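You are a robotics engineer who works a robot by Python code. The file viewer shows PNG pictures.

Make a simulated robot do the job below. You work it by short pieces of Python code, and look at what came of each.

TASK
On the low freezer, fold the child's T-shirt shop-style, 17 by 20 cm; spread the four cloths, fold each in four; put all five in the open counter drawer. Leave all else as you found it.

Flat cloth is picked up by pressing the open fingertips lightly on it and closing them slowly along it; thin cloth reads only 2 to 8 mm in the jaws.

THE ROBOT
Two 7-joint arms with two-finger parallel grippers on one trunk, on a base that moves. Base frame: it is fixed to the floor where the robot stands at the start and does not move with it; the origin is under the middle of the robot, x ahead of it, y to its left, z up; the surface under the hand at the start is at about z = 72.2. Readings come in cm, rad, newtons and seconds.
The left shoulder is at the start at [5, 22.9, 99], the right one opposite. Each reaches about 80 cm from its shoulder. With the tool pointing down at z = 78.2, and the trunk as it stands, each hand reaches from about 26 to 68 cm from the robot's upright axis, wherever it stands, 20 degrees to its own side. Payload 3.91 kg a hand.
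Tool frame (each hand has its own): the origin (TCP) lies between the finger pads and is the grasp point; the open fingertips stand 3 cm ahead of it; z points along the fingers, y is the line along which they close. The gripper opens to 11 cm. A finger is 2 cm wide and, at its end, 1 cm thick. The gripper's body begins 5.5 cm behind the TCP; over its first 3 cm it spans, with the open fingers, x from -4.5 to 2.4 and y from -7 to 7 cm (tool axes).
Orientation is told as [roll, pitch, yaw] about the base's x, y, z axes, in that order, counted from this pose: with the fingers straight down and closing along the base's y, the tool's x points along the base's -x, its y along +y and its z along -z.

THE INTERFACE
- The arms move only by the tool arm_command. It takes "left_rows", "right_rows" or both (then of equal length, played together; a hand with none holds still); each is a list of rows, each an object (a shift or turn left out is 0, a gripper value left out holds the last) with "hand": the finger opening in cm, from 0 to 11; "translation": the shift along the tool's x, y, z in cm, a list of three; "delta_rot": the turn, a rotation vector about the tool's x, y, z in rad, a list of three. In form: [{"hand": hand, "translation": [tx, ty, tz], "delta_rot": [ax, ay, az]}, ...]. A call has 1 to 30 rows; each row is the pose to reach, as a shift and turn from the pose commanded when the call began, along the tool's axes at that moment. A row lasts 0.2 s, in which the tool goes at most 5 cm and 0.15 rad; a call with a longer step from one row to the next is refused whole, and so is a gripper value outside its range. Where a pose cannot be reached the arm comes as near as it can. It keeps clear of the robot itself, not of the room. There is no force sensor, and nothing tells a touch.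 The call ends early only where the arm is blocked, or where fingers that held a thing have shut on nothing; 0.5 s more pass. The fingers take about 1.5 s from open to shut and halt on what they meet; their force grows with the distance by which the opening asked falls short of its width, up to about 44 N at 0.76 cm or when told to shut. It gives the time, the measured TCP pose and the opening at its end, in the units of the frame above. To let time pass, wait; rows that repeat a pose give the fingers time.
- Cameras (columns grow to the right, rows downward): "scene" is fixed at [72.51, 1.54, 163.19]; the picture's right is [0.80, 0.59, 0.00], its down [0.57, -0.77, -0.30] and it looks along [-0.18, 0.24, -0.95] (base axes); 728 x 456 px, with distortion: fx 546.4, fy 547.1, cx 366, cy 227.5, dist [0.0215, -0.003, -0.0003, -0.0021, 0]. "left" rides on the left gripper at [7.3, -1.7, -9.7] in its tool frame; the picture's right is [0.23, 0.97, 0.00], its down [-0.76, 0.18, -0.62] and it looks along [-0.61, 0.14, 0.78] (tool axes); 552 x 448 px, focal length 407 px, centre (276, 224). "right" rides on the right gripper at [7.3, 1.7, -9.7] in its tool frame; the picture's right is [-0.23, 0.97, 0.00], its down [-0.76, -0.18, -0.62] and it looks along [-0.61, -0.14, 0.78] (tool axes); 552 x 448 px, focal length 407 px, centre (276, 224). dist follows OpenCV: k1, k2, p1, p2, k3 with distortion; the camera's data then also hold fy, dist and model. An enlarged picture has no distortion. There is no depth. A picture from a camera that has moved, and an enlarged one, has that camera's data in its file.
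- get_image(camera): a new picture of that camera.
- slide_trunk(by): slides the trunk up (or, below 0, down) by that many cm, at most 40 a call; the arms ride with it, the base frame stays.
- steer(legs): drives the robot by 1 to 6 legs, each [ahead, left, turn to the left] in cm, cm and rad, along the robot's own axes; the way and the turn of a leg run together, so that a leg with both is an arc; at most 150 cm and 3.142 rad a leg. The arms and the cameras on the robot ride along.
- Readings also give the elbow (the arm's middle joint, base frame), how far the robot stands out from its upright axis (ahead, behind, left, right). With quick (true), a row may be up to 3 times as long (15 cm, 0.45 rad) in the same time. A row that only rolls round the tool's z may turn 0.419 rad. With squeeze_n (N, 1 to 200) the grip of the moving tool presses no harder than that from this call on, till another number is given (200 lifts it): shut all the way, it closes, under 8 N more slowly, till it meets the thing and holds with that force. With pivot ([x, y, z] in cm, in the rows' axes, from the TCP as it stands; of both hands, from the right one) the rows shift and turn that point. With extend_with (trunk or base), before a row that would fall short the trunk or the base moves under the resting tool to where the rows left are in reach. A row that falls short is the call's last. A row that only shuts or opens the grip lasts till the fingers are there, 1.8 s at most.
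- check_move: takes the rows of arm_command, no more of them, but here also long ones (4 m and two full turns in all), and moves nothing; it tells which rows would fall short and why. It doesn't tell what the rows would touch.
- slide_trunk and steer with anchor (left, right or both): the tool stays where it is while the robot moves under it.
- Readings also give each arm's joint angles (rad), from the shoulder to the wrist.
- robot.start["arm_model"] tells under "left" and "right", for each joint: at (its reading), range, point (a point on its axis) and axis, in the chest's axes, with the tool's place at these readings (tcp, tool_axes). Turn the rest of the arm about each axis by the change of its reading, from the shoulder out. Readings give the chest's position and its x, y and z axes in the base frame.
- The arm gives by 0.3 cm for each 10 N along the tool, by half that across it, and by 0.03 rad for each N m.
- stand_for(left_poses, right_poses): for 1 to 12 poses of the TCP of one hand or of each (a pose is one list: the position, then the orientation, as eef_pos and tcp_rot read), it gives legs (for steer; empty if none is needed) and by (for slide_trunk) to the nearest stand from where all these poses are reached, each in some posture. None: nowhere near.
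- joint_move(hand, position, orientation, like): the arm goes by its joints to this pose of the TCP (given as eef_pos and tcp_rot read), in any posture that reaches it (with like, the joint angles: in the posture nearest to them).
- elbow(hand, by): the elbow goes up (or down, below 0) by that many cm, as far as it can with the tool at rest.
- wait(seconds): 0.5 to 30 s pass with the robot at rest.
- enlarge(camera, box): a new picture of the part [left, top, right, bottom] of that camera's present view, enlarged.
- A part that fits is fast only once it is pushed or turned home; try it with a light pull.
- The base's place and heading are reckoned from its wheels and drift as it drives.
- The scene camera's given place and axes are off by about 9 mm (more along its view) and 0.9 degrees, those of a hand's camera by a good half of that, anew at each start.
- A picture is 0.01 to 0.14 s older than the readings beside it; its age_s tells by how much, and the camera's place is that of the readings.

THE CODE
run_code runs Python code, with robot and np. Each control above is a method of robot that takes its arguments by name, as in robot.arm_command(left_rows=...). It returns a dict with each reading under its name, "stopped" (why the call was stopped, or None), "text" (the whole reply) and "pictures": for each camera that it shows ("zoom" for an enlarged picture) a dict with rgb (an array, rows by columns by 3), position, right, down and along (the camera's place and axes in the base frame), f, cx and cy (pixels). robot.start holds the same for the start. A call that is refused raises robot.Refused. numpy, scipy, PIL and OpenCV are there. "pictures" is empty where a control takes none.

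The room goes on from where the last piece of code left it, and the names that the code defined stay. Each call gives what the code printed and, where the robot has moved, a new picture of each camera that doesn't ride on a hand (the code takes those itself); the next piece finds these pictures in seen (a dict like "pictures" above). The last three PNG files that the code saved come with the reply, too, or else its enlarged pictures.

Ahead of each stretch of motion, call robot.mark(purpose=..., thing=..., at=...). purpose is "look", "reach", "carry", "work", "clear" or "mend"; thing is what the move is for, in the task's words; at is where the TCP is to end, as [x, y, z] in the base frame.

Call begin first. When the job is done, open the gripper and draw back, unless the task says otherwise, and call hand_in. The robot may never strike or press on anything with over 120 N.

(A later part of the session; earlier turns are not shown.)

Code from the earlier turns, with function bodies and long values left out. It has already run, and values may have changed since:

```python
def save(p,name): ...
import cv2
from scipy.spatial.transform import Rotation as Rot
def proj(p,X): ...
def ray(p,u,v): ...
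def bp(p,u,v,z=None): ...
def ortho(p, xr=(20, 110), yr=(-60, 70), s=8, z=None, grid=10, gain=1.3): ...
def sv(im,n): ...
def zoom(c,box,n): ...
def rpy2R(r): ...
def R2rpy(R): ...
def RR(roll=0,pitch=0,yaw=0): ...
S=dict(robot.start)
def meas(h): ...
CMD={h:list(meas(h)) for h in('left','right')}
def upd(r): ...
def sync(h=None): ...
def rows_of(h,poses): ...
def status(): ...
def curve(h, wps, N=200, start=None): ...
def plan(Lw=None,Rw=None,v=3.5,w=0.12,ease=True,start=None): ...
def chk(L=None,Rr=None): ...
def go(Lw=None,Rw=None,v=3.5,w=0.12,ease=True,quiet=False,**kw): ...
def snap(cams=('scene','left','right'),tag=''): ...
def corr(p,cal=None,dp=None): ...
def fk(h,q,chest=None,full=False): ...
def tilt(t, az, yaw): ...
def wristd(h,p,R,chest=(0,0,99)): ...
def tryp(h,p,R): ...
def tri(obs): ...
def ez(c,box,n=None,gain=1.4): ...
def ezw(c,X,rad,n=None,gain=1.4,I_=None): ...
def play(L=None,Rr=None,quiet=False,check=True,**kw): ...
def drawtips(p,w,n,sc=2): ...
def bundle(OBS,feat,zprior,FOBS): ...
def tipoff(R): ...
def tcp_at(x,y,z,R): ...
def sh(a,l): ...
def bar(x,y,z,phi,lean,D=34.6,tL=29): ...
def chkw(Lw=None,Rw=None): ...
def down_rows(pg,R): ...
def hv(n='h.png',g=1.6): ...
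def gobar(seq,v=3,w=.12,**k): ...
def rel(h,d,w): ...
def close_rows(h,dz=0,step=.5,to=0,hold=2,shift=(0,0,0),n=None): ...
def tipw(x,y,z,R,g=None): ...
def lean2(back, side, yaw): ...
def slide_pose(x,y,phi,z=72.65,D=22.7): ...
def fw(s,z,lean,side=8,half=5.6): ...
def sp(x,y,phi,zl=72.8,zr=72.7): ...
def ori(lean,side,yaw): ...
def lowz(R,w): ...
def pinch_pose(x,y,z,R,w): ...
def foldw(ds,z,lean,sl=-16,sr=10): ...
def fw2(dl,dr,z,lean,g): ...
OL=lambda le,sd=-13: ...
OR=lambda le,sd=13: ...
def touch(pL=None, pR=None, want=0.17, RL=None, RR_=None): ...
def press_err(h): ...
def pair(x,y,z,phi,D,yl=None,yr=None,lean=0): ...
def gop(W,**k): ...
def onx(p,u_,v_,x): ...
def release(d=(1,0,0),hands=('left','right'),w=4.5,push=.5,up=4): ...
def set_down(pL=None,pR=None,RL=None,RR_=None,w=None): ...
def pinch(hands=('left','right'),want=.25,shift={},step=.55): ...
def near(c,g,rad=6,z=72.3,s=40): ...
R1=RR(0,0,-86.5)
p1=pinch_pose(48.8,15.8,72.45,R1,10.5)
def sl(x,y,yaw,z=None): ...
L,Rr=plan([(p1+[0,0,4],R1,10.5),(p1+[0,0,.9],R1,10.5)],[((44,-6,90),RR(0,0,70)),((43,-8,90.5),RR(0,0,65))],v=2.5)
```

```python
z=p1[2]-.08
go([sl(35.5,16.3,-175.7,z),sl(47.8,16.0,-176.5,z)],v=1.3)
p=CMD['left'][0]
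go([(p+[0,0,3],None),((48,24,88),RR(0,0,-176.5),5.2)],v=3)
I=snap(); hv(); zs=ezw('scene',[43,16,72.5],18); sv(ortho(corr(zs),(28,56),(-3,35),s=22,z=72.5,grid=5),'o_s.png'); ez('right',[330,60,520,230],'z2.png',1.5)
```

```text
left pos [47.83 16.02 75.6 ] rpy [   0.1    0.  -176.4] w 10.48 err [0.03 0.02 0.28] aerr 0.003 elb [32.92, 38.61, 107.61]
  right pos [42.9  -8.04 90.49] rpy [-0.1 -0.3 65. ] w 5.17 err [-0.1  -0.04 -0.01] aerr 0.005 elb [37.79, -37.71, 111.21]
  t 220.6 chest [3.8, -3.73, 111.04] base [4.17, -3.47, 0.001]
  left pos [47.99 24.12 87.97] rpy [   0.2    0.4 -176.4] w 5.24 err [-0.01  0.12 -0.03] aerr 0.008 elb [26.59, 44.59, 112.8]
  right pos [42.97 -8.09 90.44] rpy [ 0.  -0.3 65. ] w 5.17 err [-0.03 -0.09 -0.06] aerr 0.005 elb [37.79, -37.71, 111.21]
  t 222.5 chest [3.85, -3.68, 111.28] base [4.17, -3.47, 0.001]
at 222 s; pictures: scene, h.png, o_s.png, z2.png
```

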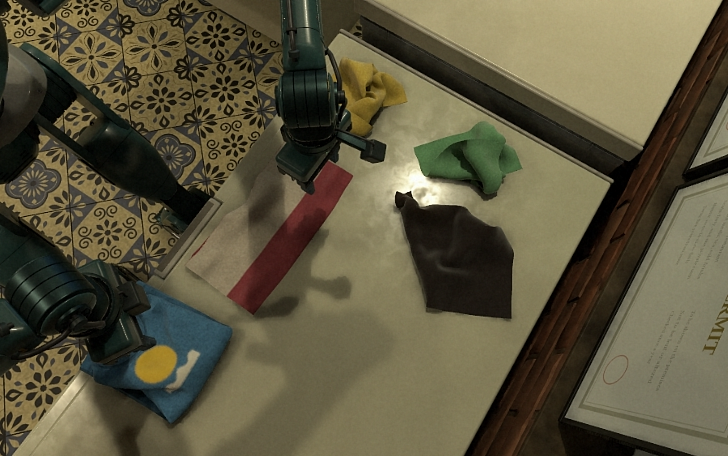

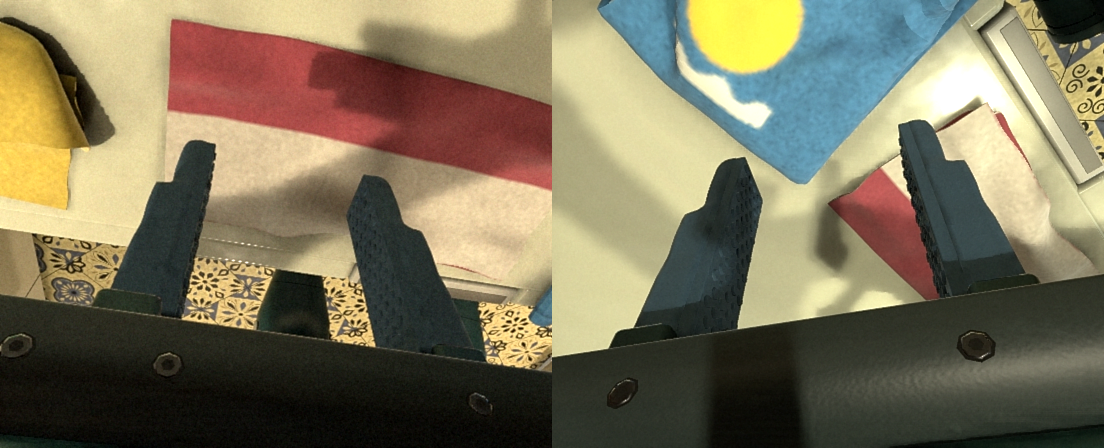

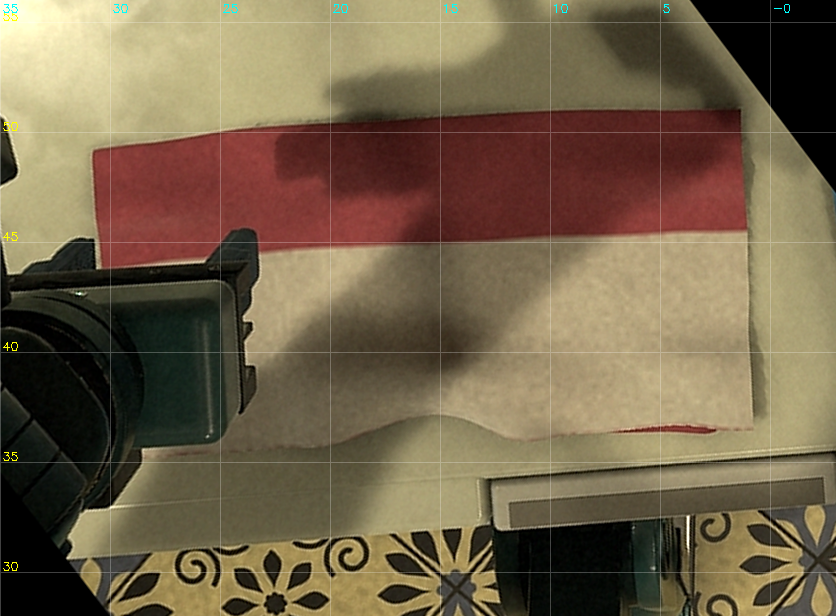

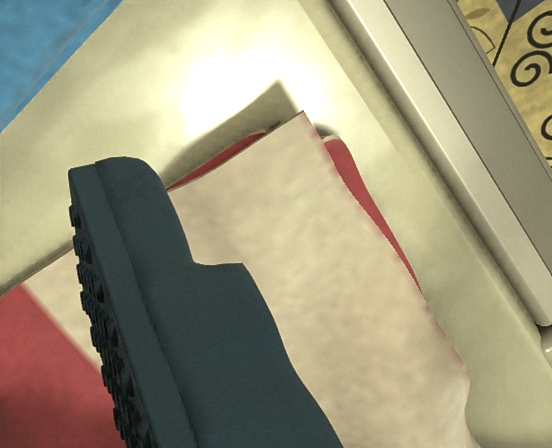

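```python
def duo(x,y,z,phi,D,tl=10,tr=12,lean=0):
    # two hands on one fold line; phi points from right to left hand; cameras outward; tl/tr lean the wrists apart; lean: fingers toward the right of phi
    u_=np.array([np.cos(np.radians(phi)),np.sin(np.radians(phi)),0]); M=np.array([x,y,z]); Q=Rot.from_rotvec(-np.radians(lean)*u_).as_matrix()
    return tipw(*(M+D/2*u_),Q@tilt(tl,phi+180,phi-180)),tipw(*(M-D/2*u_),Q@tilt(tr,phi,phi))
g=duo(43.75,15.8,72.6,2.4,10.9,8,13)
for tl,tr,le in((8,13,20),(20,5,22),(20,5,30)):
    W=[g,duo(44,15,88,5,10.9,8,13),duo(50,0,92,50,10.9,10,10,8),duo(56,-20,91,85,10.9,tl,tr,le),duo(59,-31,87,90,10.9,tl,tr,le+8),duo(53,-31,81,90,10.9,tl,tr,le),duo(45.5,-31,73.3,90,10.9,tl,tr,le)]
    print(chkw([w[0] for w in W],[w[1] for w in W]))
```

```text
every row is in reach
every row is in reach
every row is in reach
at 222 s; pictures: scene
```

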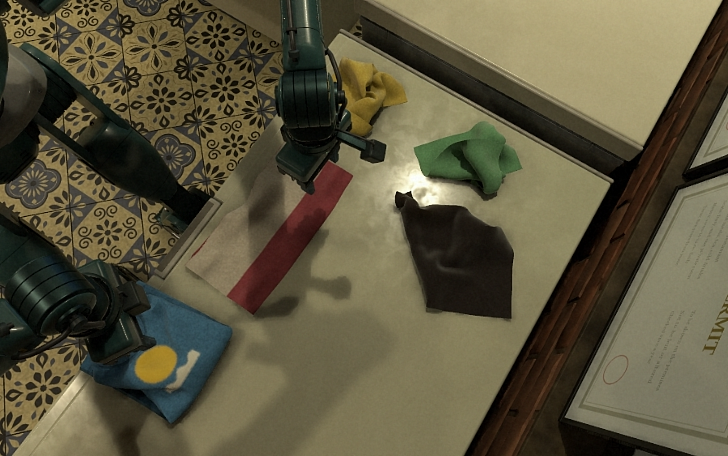

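```python
robot.mark(purpose='reach',thing='striped cloth',at=[49.2,16,75.5])
RL=g[0][1]; RRt=g[1][1]; gL=np.array([49.2,16.03]); gR=np.array([38.3,15.57])
pL=pinch_pose(*gL,72.45,RL,5.2); pR=pinch_pose(*gR,72.45,RRt,5.2)
go([(pL+[1,3,8],RL,5.2),(pL+[0,0,4],RL,5.2)],[((38,6,86),tilt(10,2,20),5.2),(pR+[0,0,4],RRt,5.2)],w=.13); sync()
I=snap(); hv(); sv(np.hstack([near('left',gL,z=72.5),near('right',gR,z=72.5)]),'n.png')
```

```text
left pos [49.57 16.1  79.43] rpy [  -0.1   -7.7 -177.5] w 5.24 err [-0.04  0.05 -0.07] aerr 0.006 elb [33.89, 37.48, 109.0]
  right pos [37.67 15.48 79.52] rpy [  0.2 -13.    2.1] w 5.17 err [ 0.03 -0.06 -0.02] aerr 0.005 elb [36.4, -14.1, 103.9]
  t 225.1 chest [3.85, -3.67, 110.98] base [4.17, -3.47, 0.001]
at 225 s; pictures: scene, h.png, n.png
```

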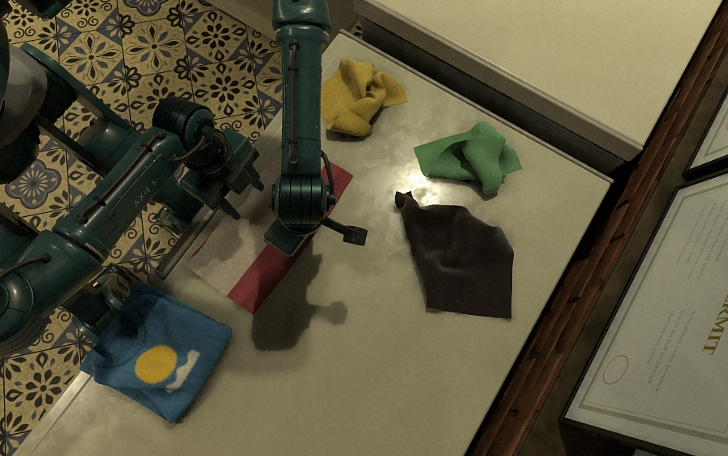

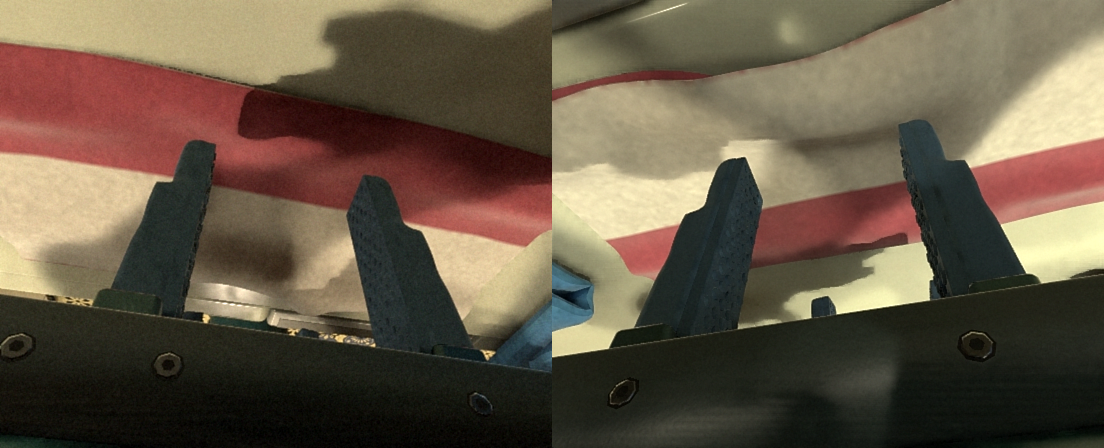

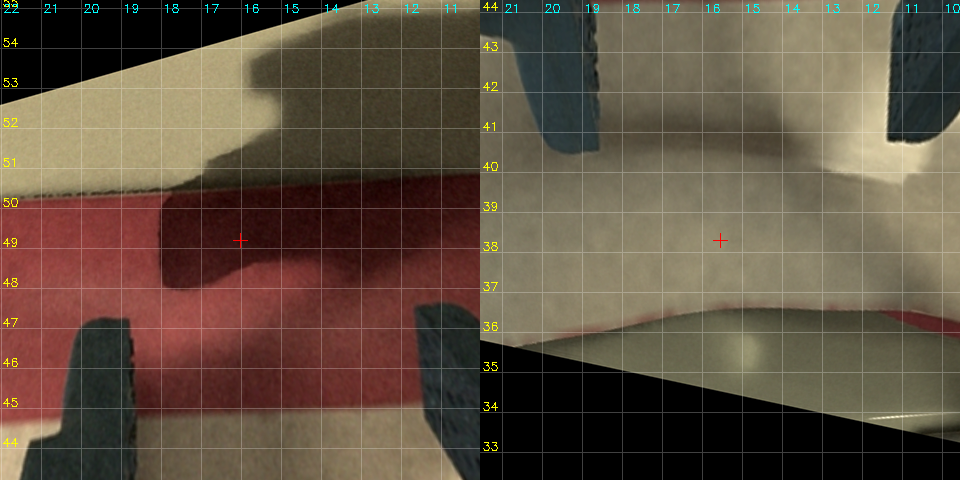

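```python
pR+=[-.2,.35,0]; pL+=[0,.1,0]
set_down(pL,pR,w=5.2)
ok=pinch(); print(ok)
if ok:
    robot.mark(purpose='work',thing='striped cloth',at=[45,-26,76])
    gop([duo(43.7,16,80,2,11.1,8,13),duo(44.5,14.5,88.5,8,11.1,8,13)],v=2.5)
I=snap(); hv(); zs=ezw('scene',[44,14,80],16,'z1.png',1.6)
```

```text
left press 0.19 dz -0.06 z 75.69
right press 0.23 dz -0.02 z 75.77
  left pos [49.65 16.12 75.67] rpy [   0.1   -7.5 -177.5] w 0.31 err [ 0.04 -0.03  0.23] aerr 0.005 elb [34.31, 36.71, 107.29]
  right pos [37.38 15.98 75.8 ] rpy [  0.1 -13.6   2.5] w 0.32 err [-0.06  0.09  0.28] aerr 0.012 elb [35.39, -13.31, 101.79]
  t 231.0 chest [3.81, -3.71, 110.86] base [4.17, -3.47, 0.001]
True
  left pos [50.44 15.35 91.51] rpy [   0.1   -8.3 -172.4] w 0.31 err [0.04 0.02 0.09] aerr 0.009 elb [33.38, 37.99, 114.29]
  right pos [38.32 13.61 91.42] rpy [  0.  -13.3   8.3] w 0.32 err [-0.03 -0.03  0.05] aerr 0.007 elb [38.31, -16.8, 109.99]
  t 233.1 chest [3.87, -3.7, 110.93] base [4.17, -3.47, 0.001]
at 234 s; pictures: scene, h.png, z1.png
```

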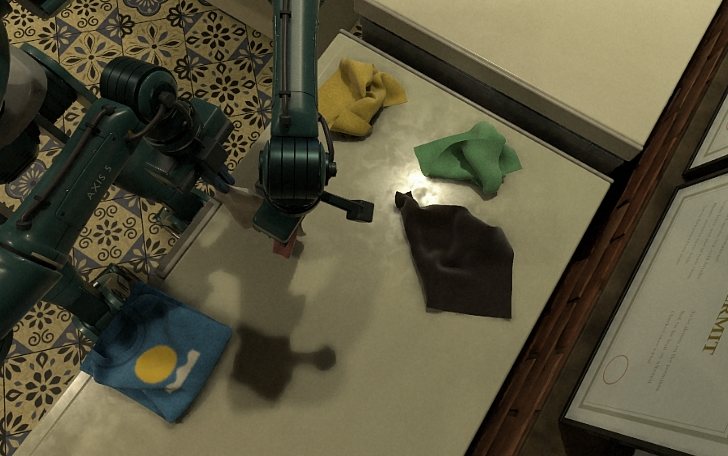

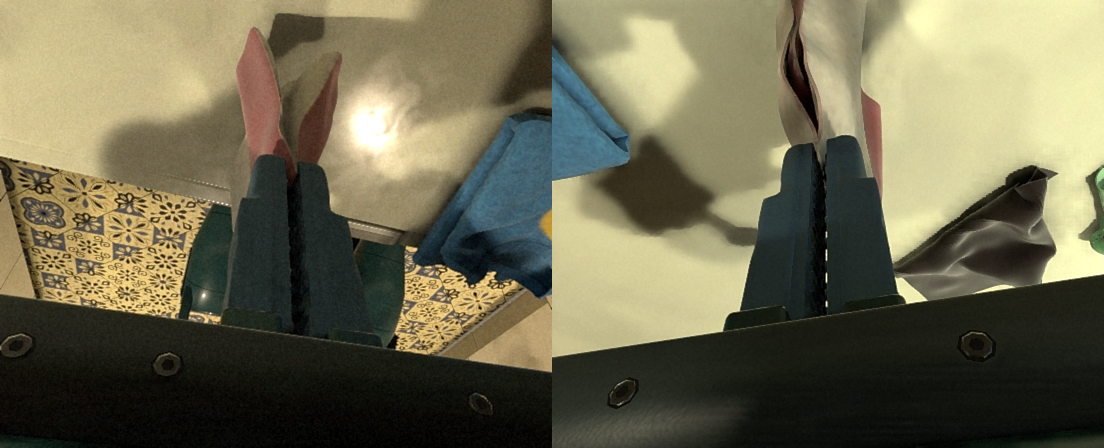

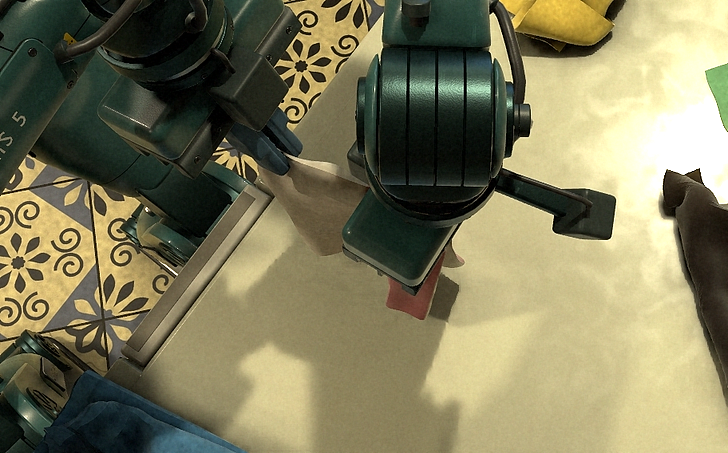

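```python
D=11.1
W=[duo(50,1,92,50,D,8,13,8),duo(57,-19,92,85,D,8,13,25),duo(62,-31,88.5,92,D,8,13,36)]
W2=[duo(60.5,-31.1,85.5,92,D,8,13,36),duo(56,-31.3,83.3,92,D,8,13,35),duo(51.5,-31.5,80,92,D,8,13,34),duo(47.5,-31.6,76,92,D,8,13,34),duo(45,-31.7,73.5,92,D,8,13,34)]
print(chkw([w[0] for w in W+W2],[w[1] for w in W+W2]))
gop(W,v=2.8,w=.11)
gop(W2,v=2)
I=snap(); hv()
```

```text
left hand would fall short: row 3, 4 (row 3: joint 2 at its end (1 is at the shoulder); short by 0.6 cm and 0.017 rad; no clear posture reaches the last pose from here; it does with the base 0.0 cm ahead and -10.0 to the left; it does with the tool turned by [-0.157, -0.192, -0.087] rad about the base axes; with extend_with the robot looks for a place from which the rows are in reach)
Traceback (most recent call last):
  File "code85", line 6, in <module>
    gop(W,v=2.8,w=.11)
    ~~~^^^^^^^^^^^^^^^
  File "code63", line 8, in gop
    def gop(W,**k): return go([w[0] for w in W],[w[1] for w in W],**k)
                           ~~^^^^^^^^^^^^^^^^^^^^^^^^^^^^^^^^^^^^^^^^^
  File "code4", line 86, in go
    L,Rr=plan(Lw,Rw,v,w,ease); return play(L,Rr,quiet=quiet,**kw)
                                      ~~~~^^^^^^^^^^^^^^^^^^^^^^^
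  File "code14", line 8, in play
    if 'every row is in reach' not in t: raise RuntimeError(t)
                                         ^^^^^^^^^^^^^^^^^^^^^
RuntimeError: left hand would fall short: row 22 (row 22: joint 2 at its end (1 is at the shoulder); short by 0.5 cm and 0.0 rad; no clear posture reaches the last pose from here; it does with the base 0.0 cm ahead and -10.0 to the left and the trunk moved by -15.0; with extend_with the robot looks for a place from which the rows are in reach)
at 234 s; pictures: scene
```

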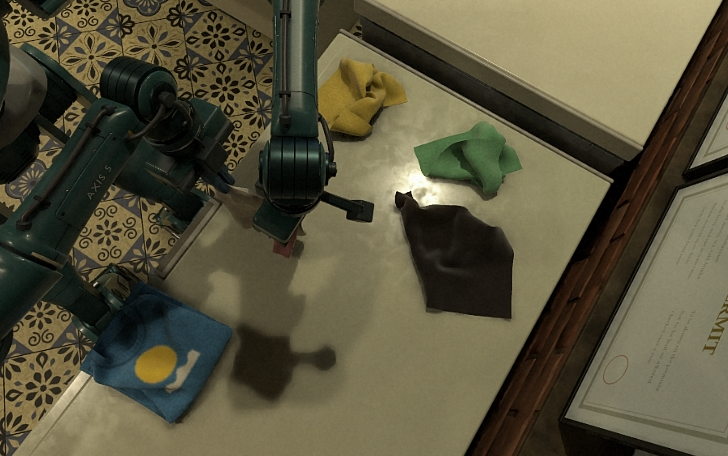

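```python
W=[duo(50,1,92,50,D,9,13,8),duo(57,-19,92,85,D,13,11,25),duo(61.5,-30.5,88.5,91,D,15,10,36)]
W2=[duo(60,-30.6,85.5,91,D,15,10,36),duo(55.7,-30.9,83.3,91,D,14,10,35),duo(51.3,-31.2,80,91,D,13,11,34),duo(47.3,-31.4,76,91,D,12,11,34),duo(44.8,-31.5,73.5,91,D,12,11,34)]
t=chkw([w[0] for w in W+W2],[w[1] for w in W+W2]); print(t); assert 'every' in t
gop(W,v=2.8,w=.11)
gop(W2,v=2)
I=snap(); hv()
```

```text
every row is in reach
  left pos [ 59.57 -24.37  90.99] rpy [ 37.  -12.6 -98. ] w 0.32 err [-0.15 -0.15  0.18] aerr 0.009 elb [37.5, 7.51, 112.98]
  right pos [ 60.06 -36.46  90.91] rpy [-36.6  -8.   97.2] w 0.31 err [0.16 0.13 0.06] aerr 0.006 elb [23.01, -54.32, 110.08]
  t 239.1 chest [3.86, -3.69, 111.01] base [4.17, -3.47, 0.001]
  left pos [ 42.99 -25.38  76.17] rpy [ 34.6 -10.3 -96.1] w 0.32 err [-0.09 -0.01  0.28] aerr 0.009 elb [35.59, 6.9, 101.09]
  right pos [ 43.48 -37.49  75.9 ] rpy [-34.5  -9.1  97.3] w 0.31 err [ 0.19  0.15 -0.  ] aerr 0.001 elb [13.81, -57.1, 108.09]
  t 242.2 chest [3.85, -3.69, 111.02] base [4.17, -3.47, 0.001]
at 242 s; pictures: scene, h.png
```

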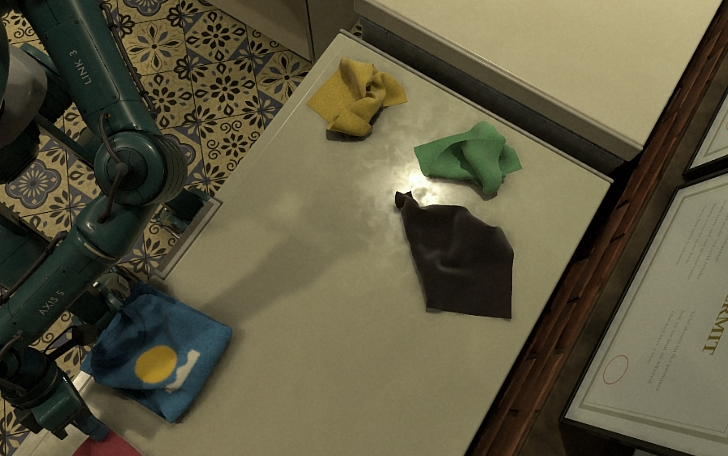

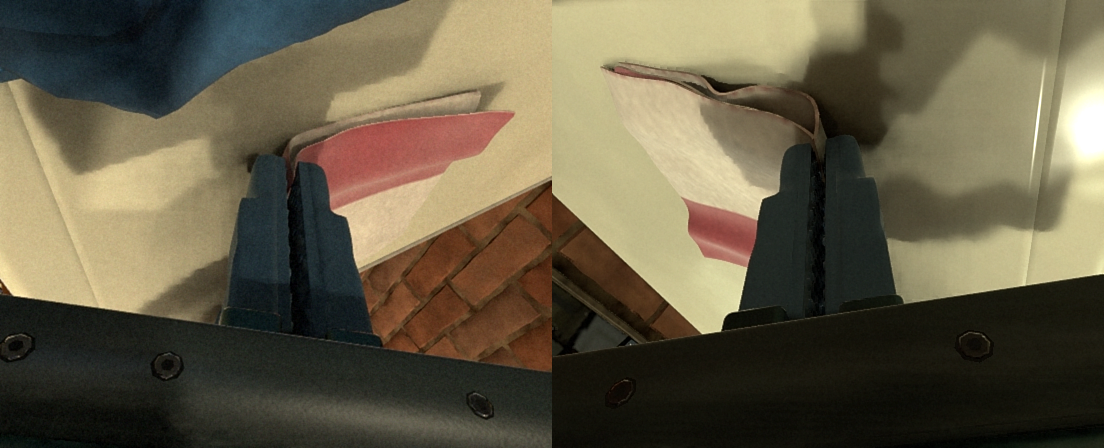

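```python
robot.mark(purpose='clear',thing='striped cloth',at=[45,15,92])
T={h:[rel(h,d,w) for d,w in(([-.5,0,.3],1.3),([-1.1,0,.7],2.4),([-2,0,1.1],3),([-3,0,2],3.2),([-3.5,0,4.5],3.5))] for h in('left','right')}
L2,R2=plan([((41,-12,89),tilt(15,-10,-70),5.2),((50,22,92),RR(0,0,0),7)],[((41,-37,88),tilt(15,0,70),6),((42,-31,93),RR(0,0,0),9)],start={h:T[h][-1] for h in T},w=.13)
play(T['left']+L2,T['right']+R2)
I=snap(); hv(); sv(ortho(corr(I['right']),(36,64),(-45,-17),s=22,z=73,grid=5),'o_r.png'); zs=ezw('scene',[70,29,72.5],17); sv(ortho(corr(zs),(54,88),(14,44),s=22,z=72.5,grid=5,gain=2.2),'o_s.png')
```

```text
left pos [50.1  22.07 91.98] rpy [-0.3  0.1 -0.1] w 6.95 err [ 0.1   0.07 -0.02] aerr 0.006 elb [28.69, 42.8, 106.59]
  right pos [ 42.12 -31.    93.01] rpy [0.  0.  0.3] w 8.89 err [0.12 0.   0.01] aerr 0.005 elb [23.09, -54.2, 109.81]
  t 246.9 chest [3.85, -3.69, 110.79] base [4.17, -3.47, 0.001]
at 247 s; pictures: scene, h.png, o_r.png, o_s.png
```

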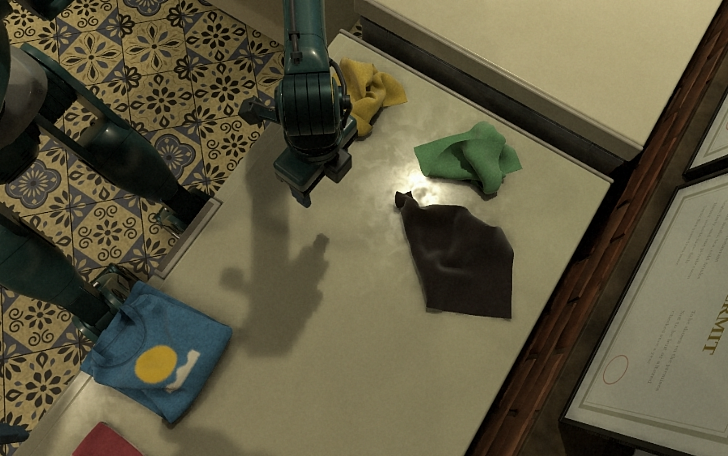

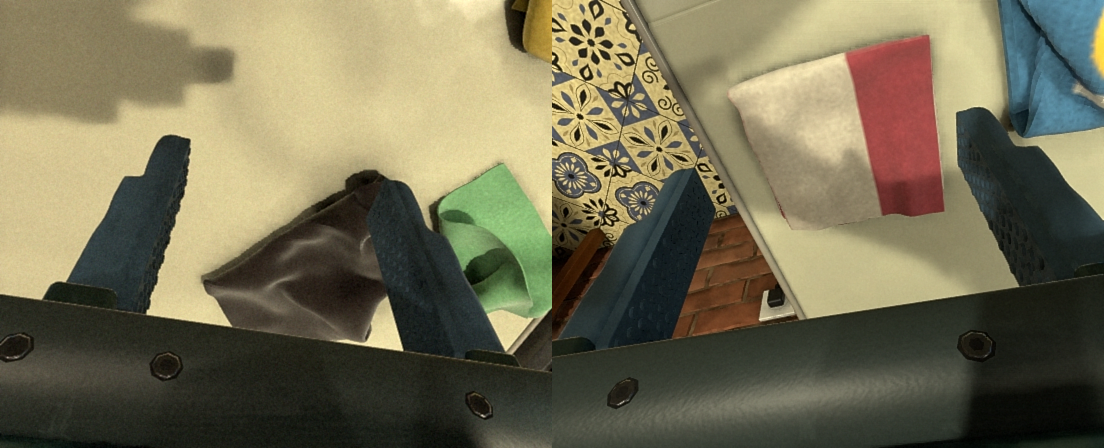

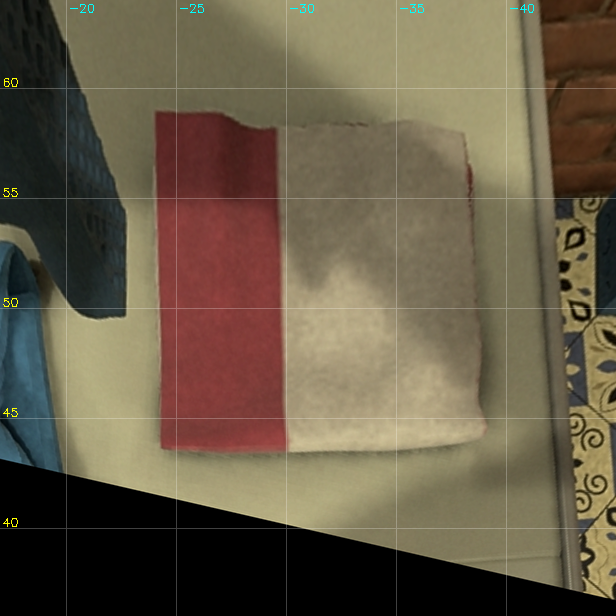

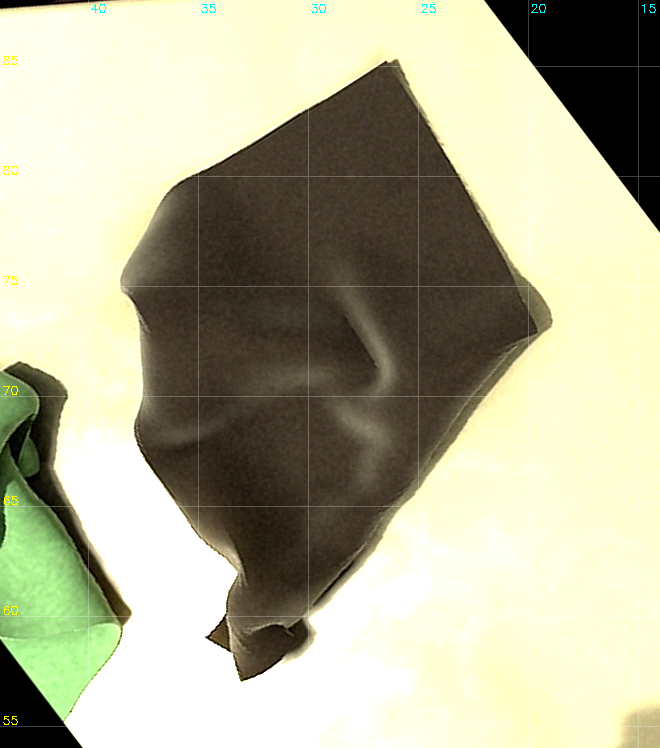

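```python
zs=ezw('scene',[59,32,73],5,'z1.png',2.6)
robot.mark(purpose='reach',thing='brown cloth',at=[58,32.5,76])
go([((54,29,85),RR(0,0,0),5)],[((40,-10,92),RR(0,0,50),5)],w=.13)
I=snap(); zl=ezw('left',[59,32,73],5,'z2.png',2.6); hv()
```

```text
left pos [54.11 28.96 84.98] rpy [-0.3  0.4 -0.2] w 5.08 err [ 0.11 -0.04 -0.02] aerr 0.009 elb [27.7, 43.09, 104.7]
  right pos [40.05 -9.93 92.  ] rpy [-0.2 -0.  49.9] w 5.17 err [0.05 0.07 0.  ] aerr 0.004 elb [36.9, -39.72, 109.12]
  t 249.0 chest [3.82, -3.7, 110.99] base [4.17, -3.47, 0.001]
at 249 s; pictures: scene, z1.png, z2.png, h.png
```

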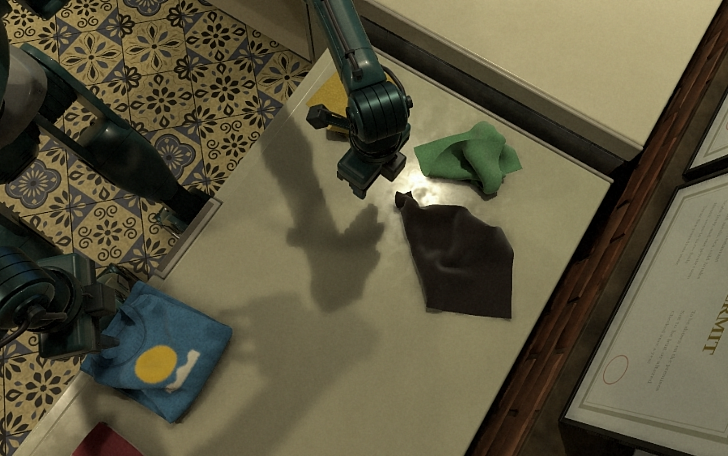

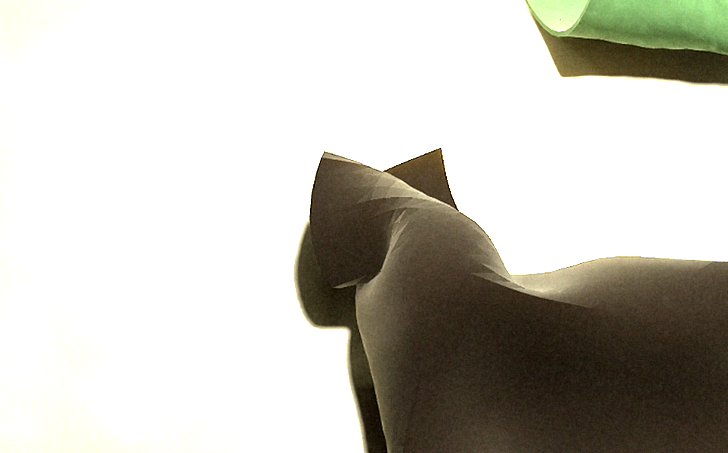

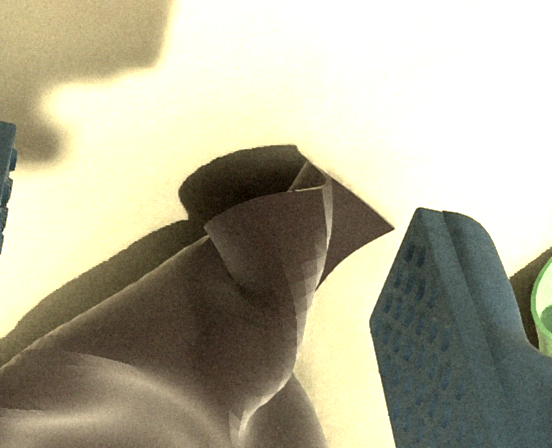

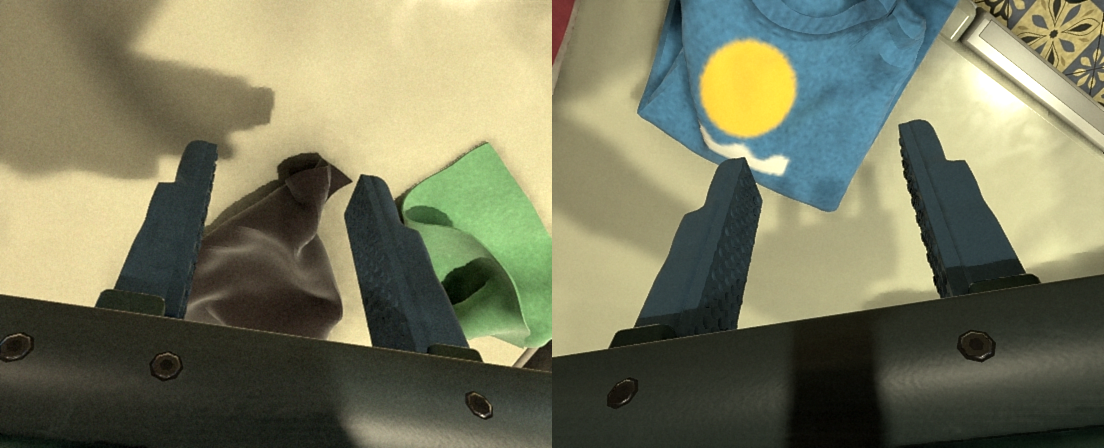

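```python
RL=RR(0,0,0); pL=pinch_pose(58.5,33.0,72.45,RL,6)
L,_=plan([(pL+[0,0,4],RL,6),(pL+[0,0,.9],RL,6)],v=2.5)
play(L+down_rows(pL,RL))
play(close_rows('left',step=.8,hold=1))
assert S['left_gripper_width']>.08
robot.mark(purpose='work',thing='brown cloth',at=[48,20,111])
go([((59,30,88),RR(0,0,0)),((56,25,103),RR(0,-5,0)),((49,20,111),RR(0,-10,0))],v=3)
r=robot.wait(seconds=1); upd(r)
I=snap(); hv(g=2); zs=ezw('scene',[50,20,90],20,'z1.png',2.2)
```

```text
left pos [58.59 33.02 75.4 ] rpy [-0.1  0.4 -0.2] w 5.99 err [0.09 0.02 0.  ] aerr 0.008 elb [30.09, 39.5, 100.91]
  right pos [40.04 -9.93 92.01] rpy [-0.2 -0.1 50.4] w 5.17 err [0.04 0.07 0.01] aerr 0.009 elb [36.9, -39.72, 109.12]
  t 250.9 chest [3.8, -3.69, 110.99] base [4.17, -3.47, 0.001]
  left pos [58.62 32.97 75.41] rpy [-0.1  0.3 -0.1] w 0.25 err [ 0.12 -0.03  0.01] aerr 0.006 elb [30.09, 39.5, 100.99]
  right pos [40.05 -9.94 92.  ] rpy [-0.2 -0.1 50.4] w 5.17 err [0.05 0.06 0.  ] aerr 0.009 elb [36.9, -39.78, 109.11]
  t 254.7 chest [3.82, -3.69, 110.99] base [4.17, -3.47, 0.001]
  left pos [ 49.08  20.09 111.02] rpy [-0.3 -9.7  0.1] w 0.25 err [0.08 0.09 0.02] aerr 0.007 elb [28.78, 41.98, 117.99]
  right pos [40.06 -9.93 92.02] rpy [-0.2 -0.1 50.4] w 5.17 err [0.06 0.07 0.02] aerr 0.009 elb [36.92, -39.68, 108.99]
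  t 258.2 chest [3.84, -3.7, 111.05] base [4.17, -3.47, 0.001]
at 260 s; pictures: scene, h.png, z1.png
```

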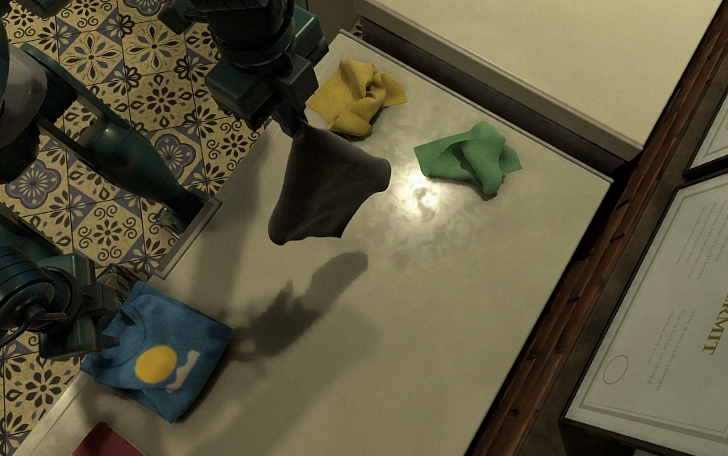

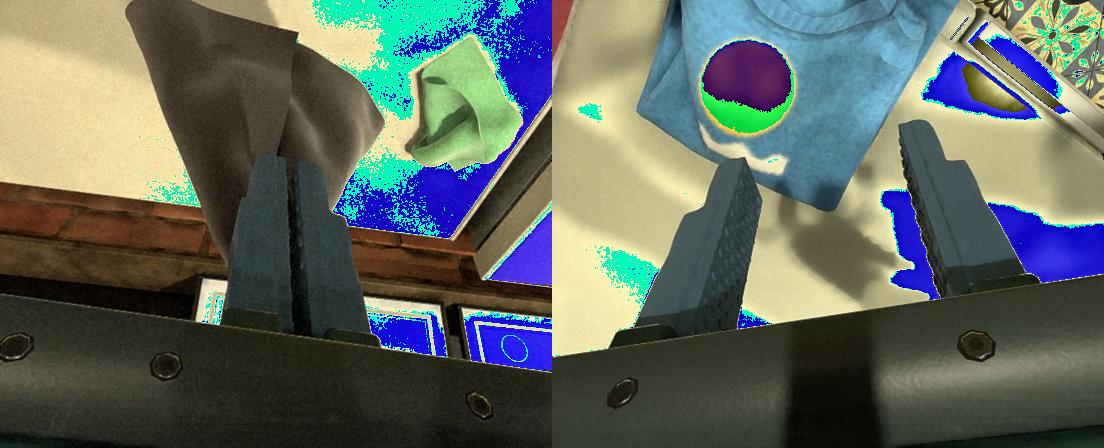

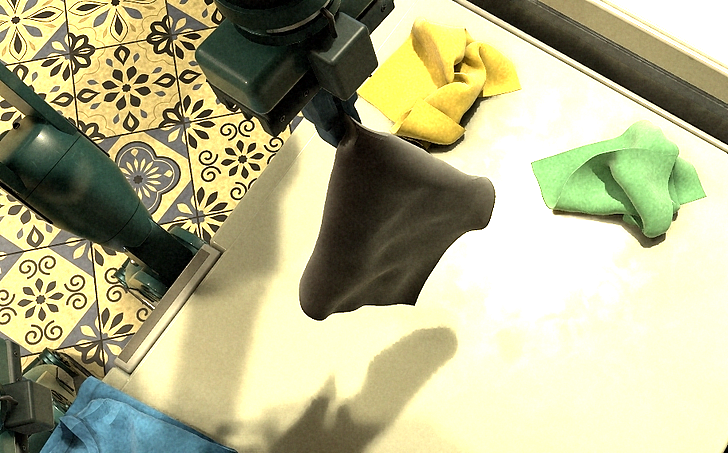

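```python
def hv(n='h.png',g=1.6): sv(np.clip(np.hstack([I['left']['rgb'],I['right']['rgb']])*float(g),0,255).astype(np.uint8),n)
robot.mark(purpose='reach',thing='brown cloth',at=[46,18,85])
go(None,[((39,8,87),tilt(52,55,55),5)],w=.13)
I=snap(); hv(g=2.2); zl=ez('left',[110,0,400,200],'z1.png',2.6)
```

```text
left pos [ 49.11  20.11 110.99] rpy [-0.3 -9.7  0.1] w 0.25 err [ 0.11  0.11 -0.01] aerr 0.007 elb [28.79, 42.01, 117.92]
  right pos [38.9   8.05 87.09] rpy [ -0.3 -52.   55.5] w 5.17 err [-0.1   0.05  0.09] aerr 0.006 elb [36.01, -33.67, 97.8]
  t 262.9 chest [3.84, -3.68, 111.0] base [4.17, -3.47, 0.001]
at 263 s; pictures: scene, h.png, z1.png
```

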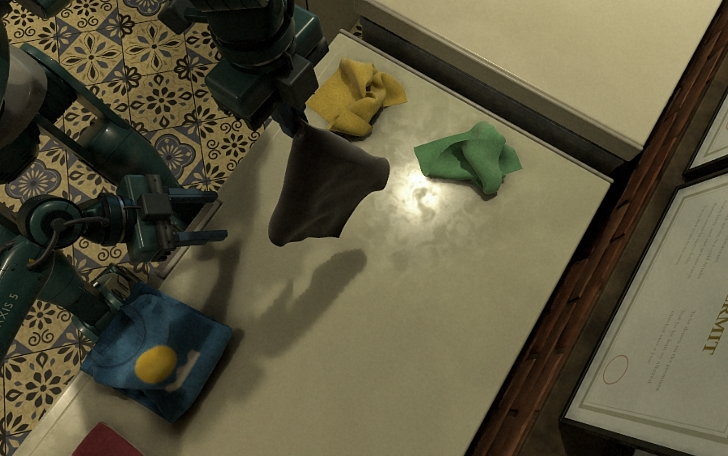

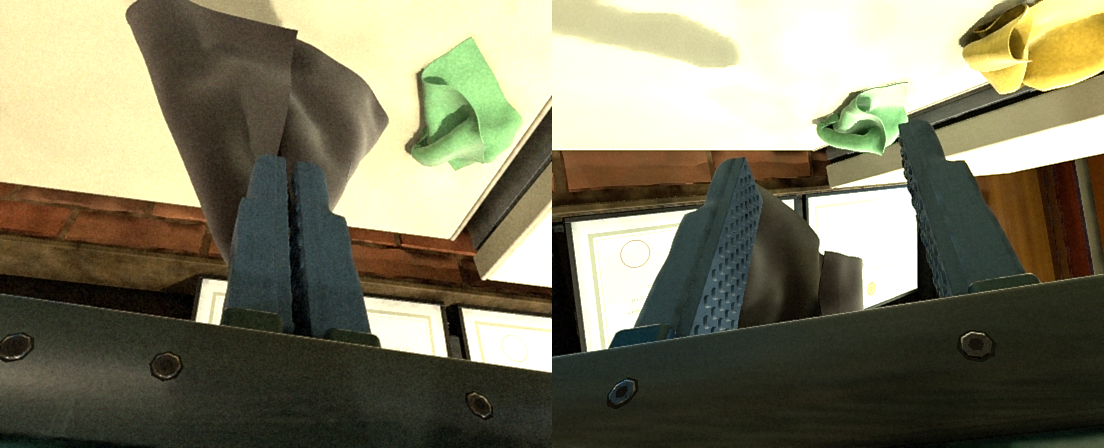

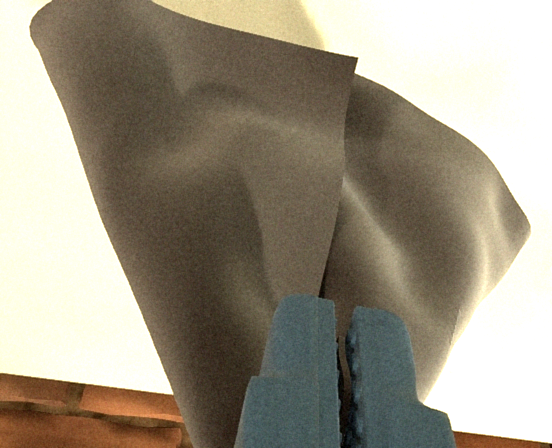

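```python
zr=ez('right',[170,160,340,330],'z2.png',2.6); zs=ezw('scene',[52,20,90],13,'z3.png',2.6)
a,b,c=corr(zs),corr(zl),corr(I['right'])
print(tri([(b,358,58),(c,271,252)]),tri([(b,358,58),(c,268,243)]),tri([(b,530,228),(c,310,258)]))
print(tri([(corr(I['scene']),341,238),(c,200,178)]))
```

```text
(array([51.80796557, 21.02876888, 89.229831  ]), [0.14, 0.14]) (array([52.06200495, 21.11257111, 88.54835471]), [0.12, 0.12]) (array([55.76123074, 29.75211074, 91.12270487]), [0.18, 0.18])
(array([56.3212353 , 18.59196543, 82.62973577]), [0.4, 0.4])
at 263 s; pictures: z2.png, z3.png
```

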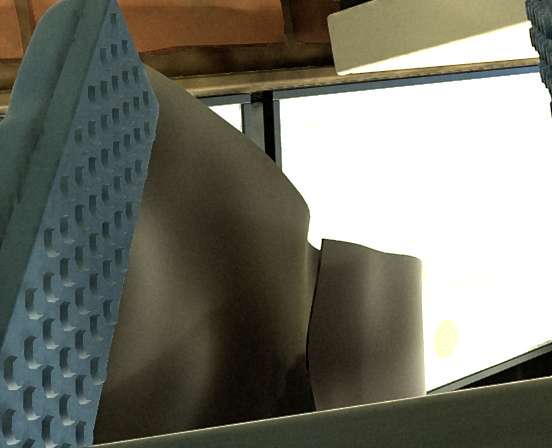

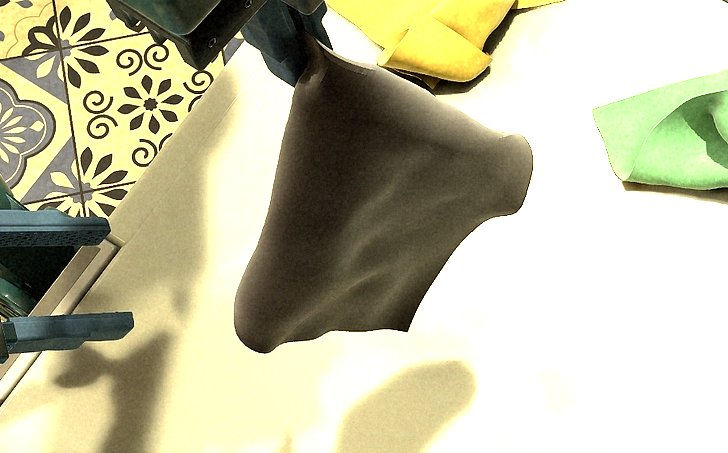

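```python
c=corr(zr); im=np.clip(zr['rgb']*2.6,0,255).astype(np.uint8).copy()
for k,(uv,col) in enumerate([((358,58),(255,0,0)),((310,47),(0,255,0)),((260,36),(0,0,255)),((200,17),(255,0,255)),((155,0),(0,255,255)),((420,107),(255,128,0)),((490,162),(128,0,255)),((345,140),(255,255,0))]):
    d=ray(b,*uv)
    for z in np.arange(80,97,1.):
        X=b['position']+d*(z-b['position'][2])/d[2]; q=proj(c,X)
        if 0<q[0]<552 and 0<q[1]<448:
            cv2.circle(im,(int(q[0]),int(q[1])),2,col,-1); cv2.putText(im,'%d'%z,(int(q[0])+3,int(q[1])),0,.3,col,1)
    print(uv,[np.round(b['position']+d*(z-b['position'][2])/d[2],1) for z in(85,90)])
sv(cv2.resize(im,None,fx=1.7,fy=1.7),'z2.png'); print(c['position'])
```

```text
(358, 58) [array([53.4, 21.6, 85. ]), array([51.4, 21. , 90. ])]
(310, 47) [array([53.4, 19.4, 85. ]), array([51.4, 19.2, 90. ])]
(260, 36) [array([53.5, 17.3, 85. ]), array([51.5, 17.4, 90. ])]
(200, 17) [array([53.3, 14.7, 85. ]), array([51.4, 15.2, 90. ])]
(155, 0) [array([53.1, 12.8, 85. ]), array([51.2, 13.6, 90. ])]
(420, 107) [array([54.8, 24.8, 85. ]), array([52.6, 23.8, 90. ])]
(490, 162) [array([56.5, 28.9, 85. ]), array([54.1, 27.3, 90. ])]
(345, 140) [array([57.1, 21.9, 85. ]), array([54.6, 21.4, 90. ])]
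[30.75057411 -0.61953207 87.23320106]
at 263 s; pictures: z2.png
```

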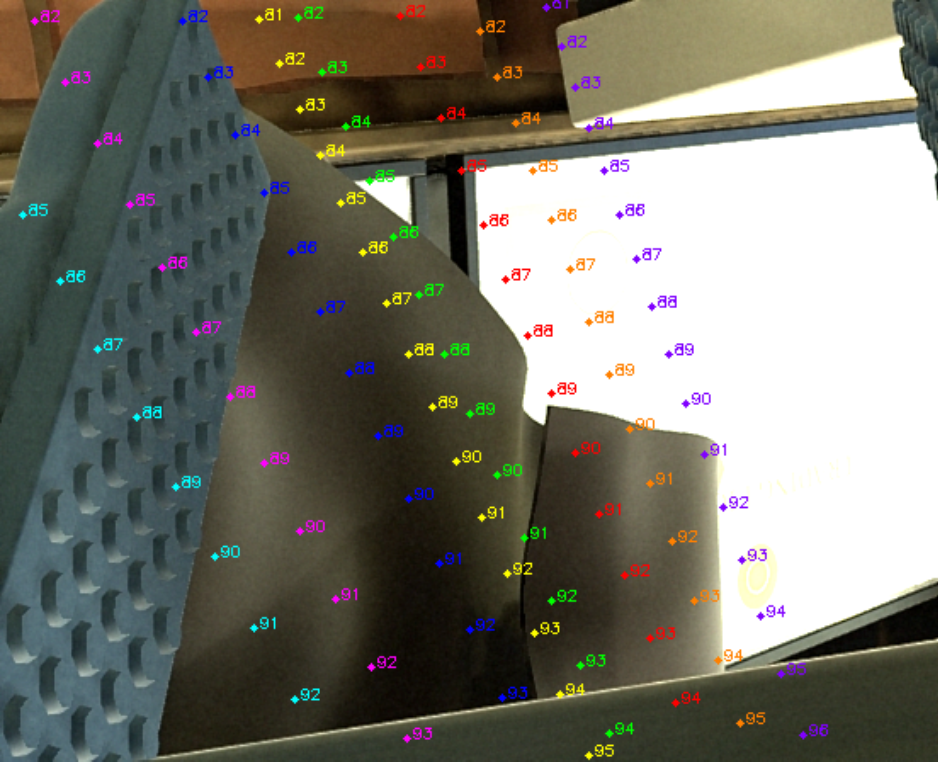

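```python
robot.mark(purpose='look',thing='brown cloth',at=[39,8,89])
go(None,[((39,7,90),tilt(56,45,45),11)],w=.13)
I=snap()
def enh(p,n,lo=5,hi=70,sc=1.5):
    g=cv2.GaussianBlur(p['rgb'].astype(np.float32),(0,0),1.2); g=np.clip((g-lo)/(hi-lo),0,1)**.8*255
    sv(cv2.resize(g.astype(np.uint8),None,fx=sc,fy=sc,interpolation=cv2.INTER_CUBIC),n)
zr=ez('right',[120,90,420,340]); enh(zr,'z1.png',hi=60); zl=ez('left',[110,0,400,200]); enh(zl,'z2.png',hi=70); zs=ezw('scene',[52,20,90],13); enh(zs,'z3.png',hi=60,sc=1.2)
```

```text
left pos [ 49.11  20.12 111.  ] rpy [-0.3 -9.7  0.1] w 0.25 err [0.11 0.12 0.  ] aerr 0.007 elb [28.79, 42.01, 117.92]
  right pos [39.    7.02 90.09] rpy [  0.2 -56.   45.2] w 11.0 err [0.   0.02 0.09] aerr 0.007 elb [35.71, -33.0, 96.68]
  t 264.2 chest [3.84, -3.67, 111.0] base [4.17, -3.47, 0.001]
at 264 s; pictures: scene, z1.png, z2.png, z3.png
```

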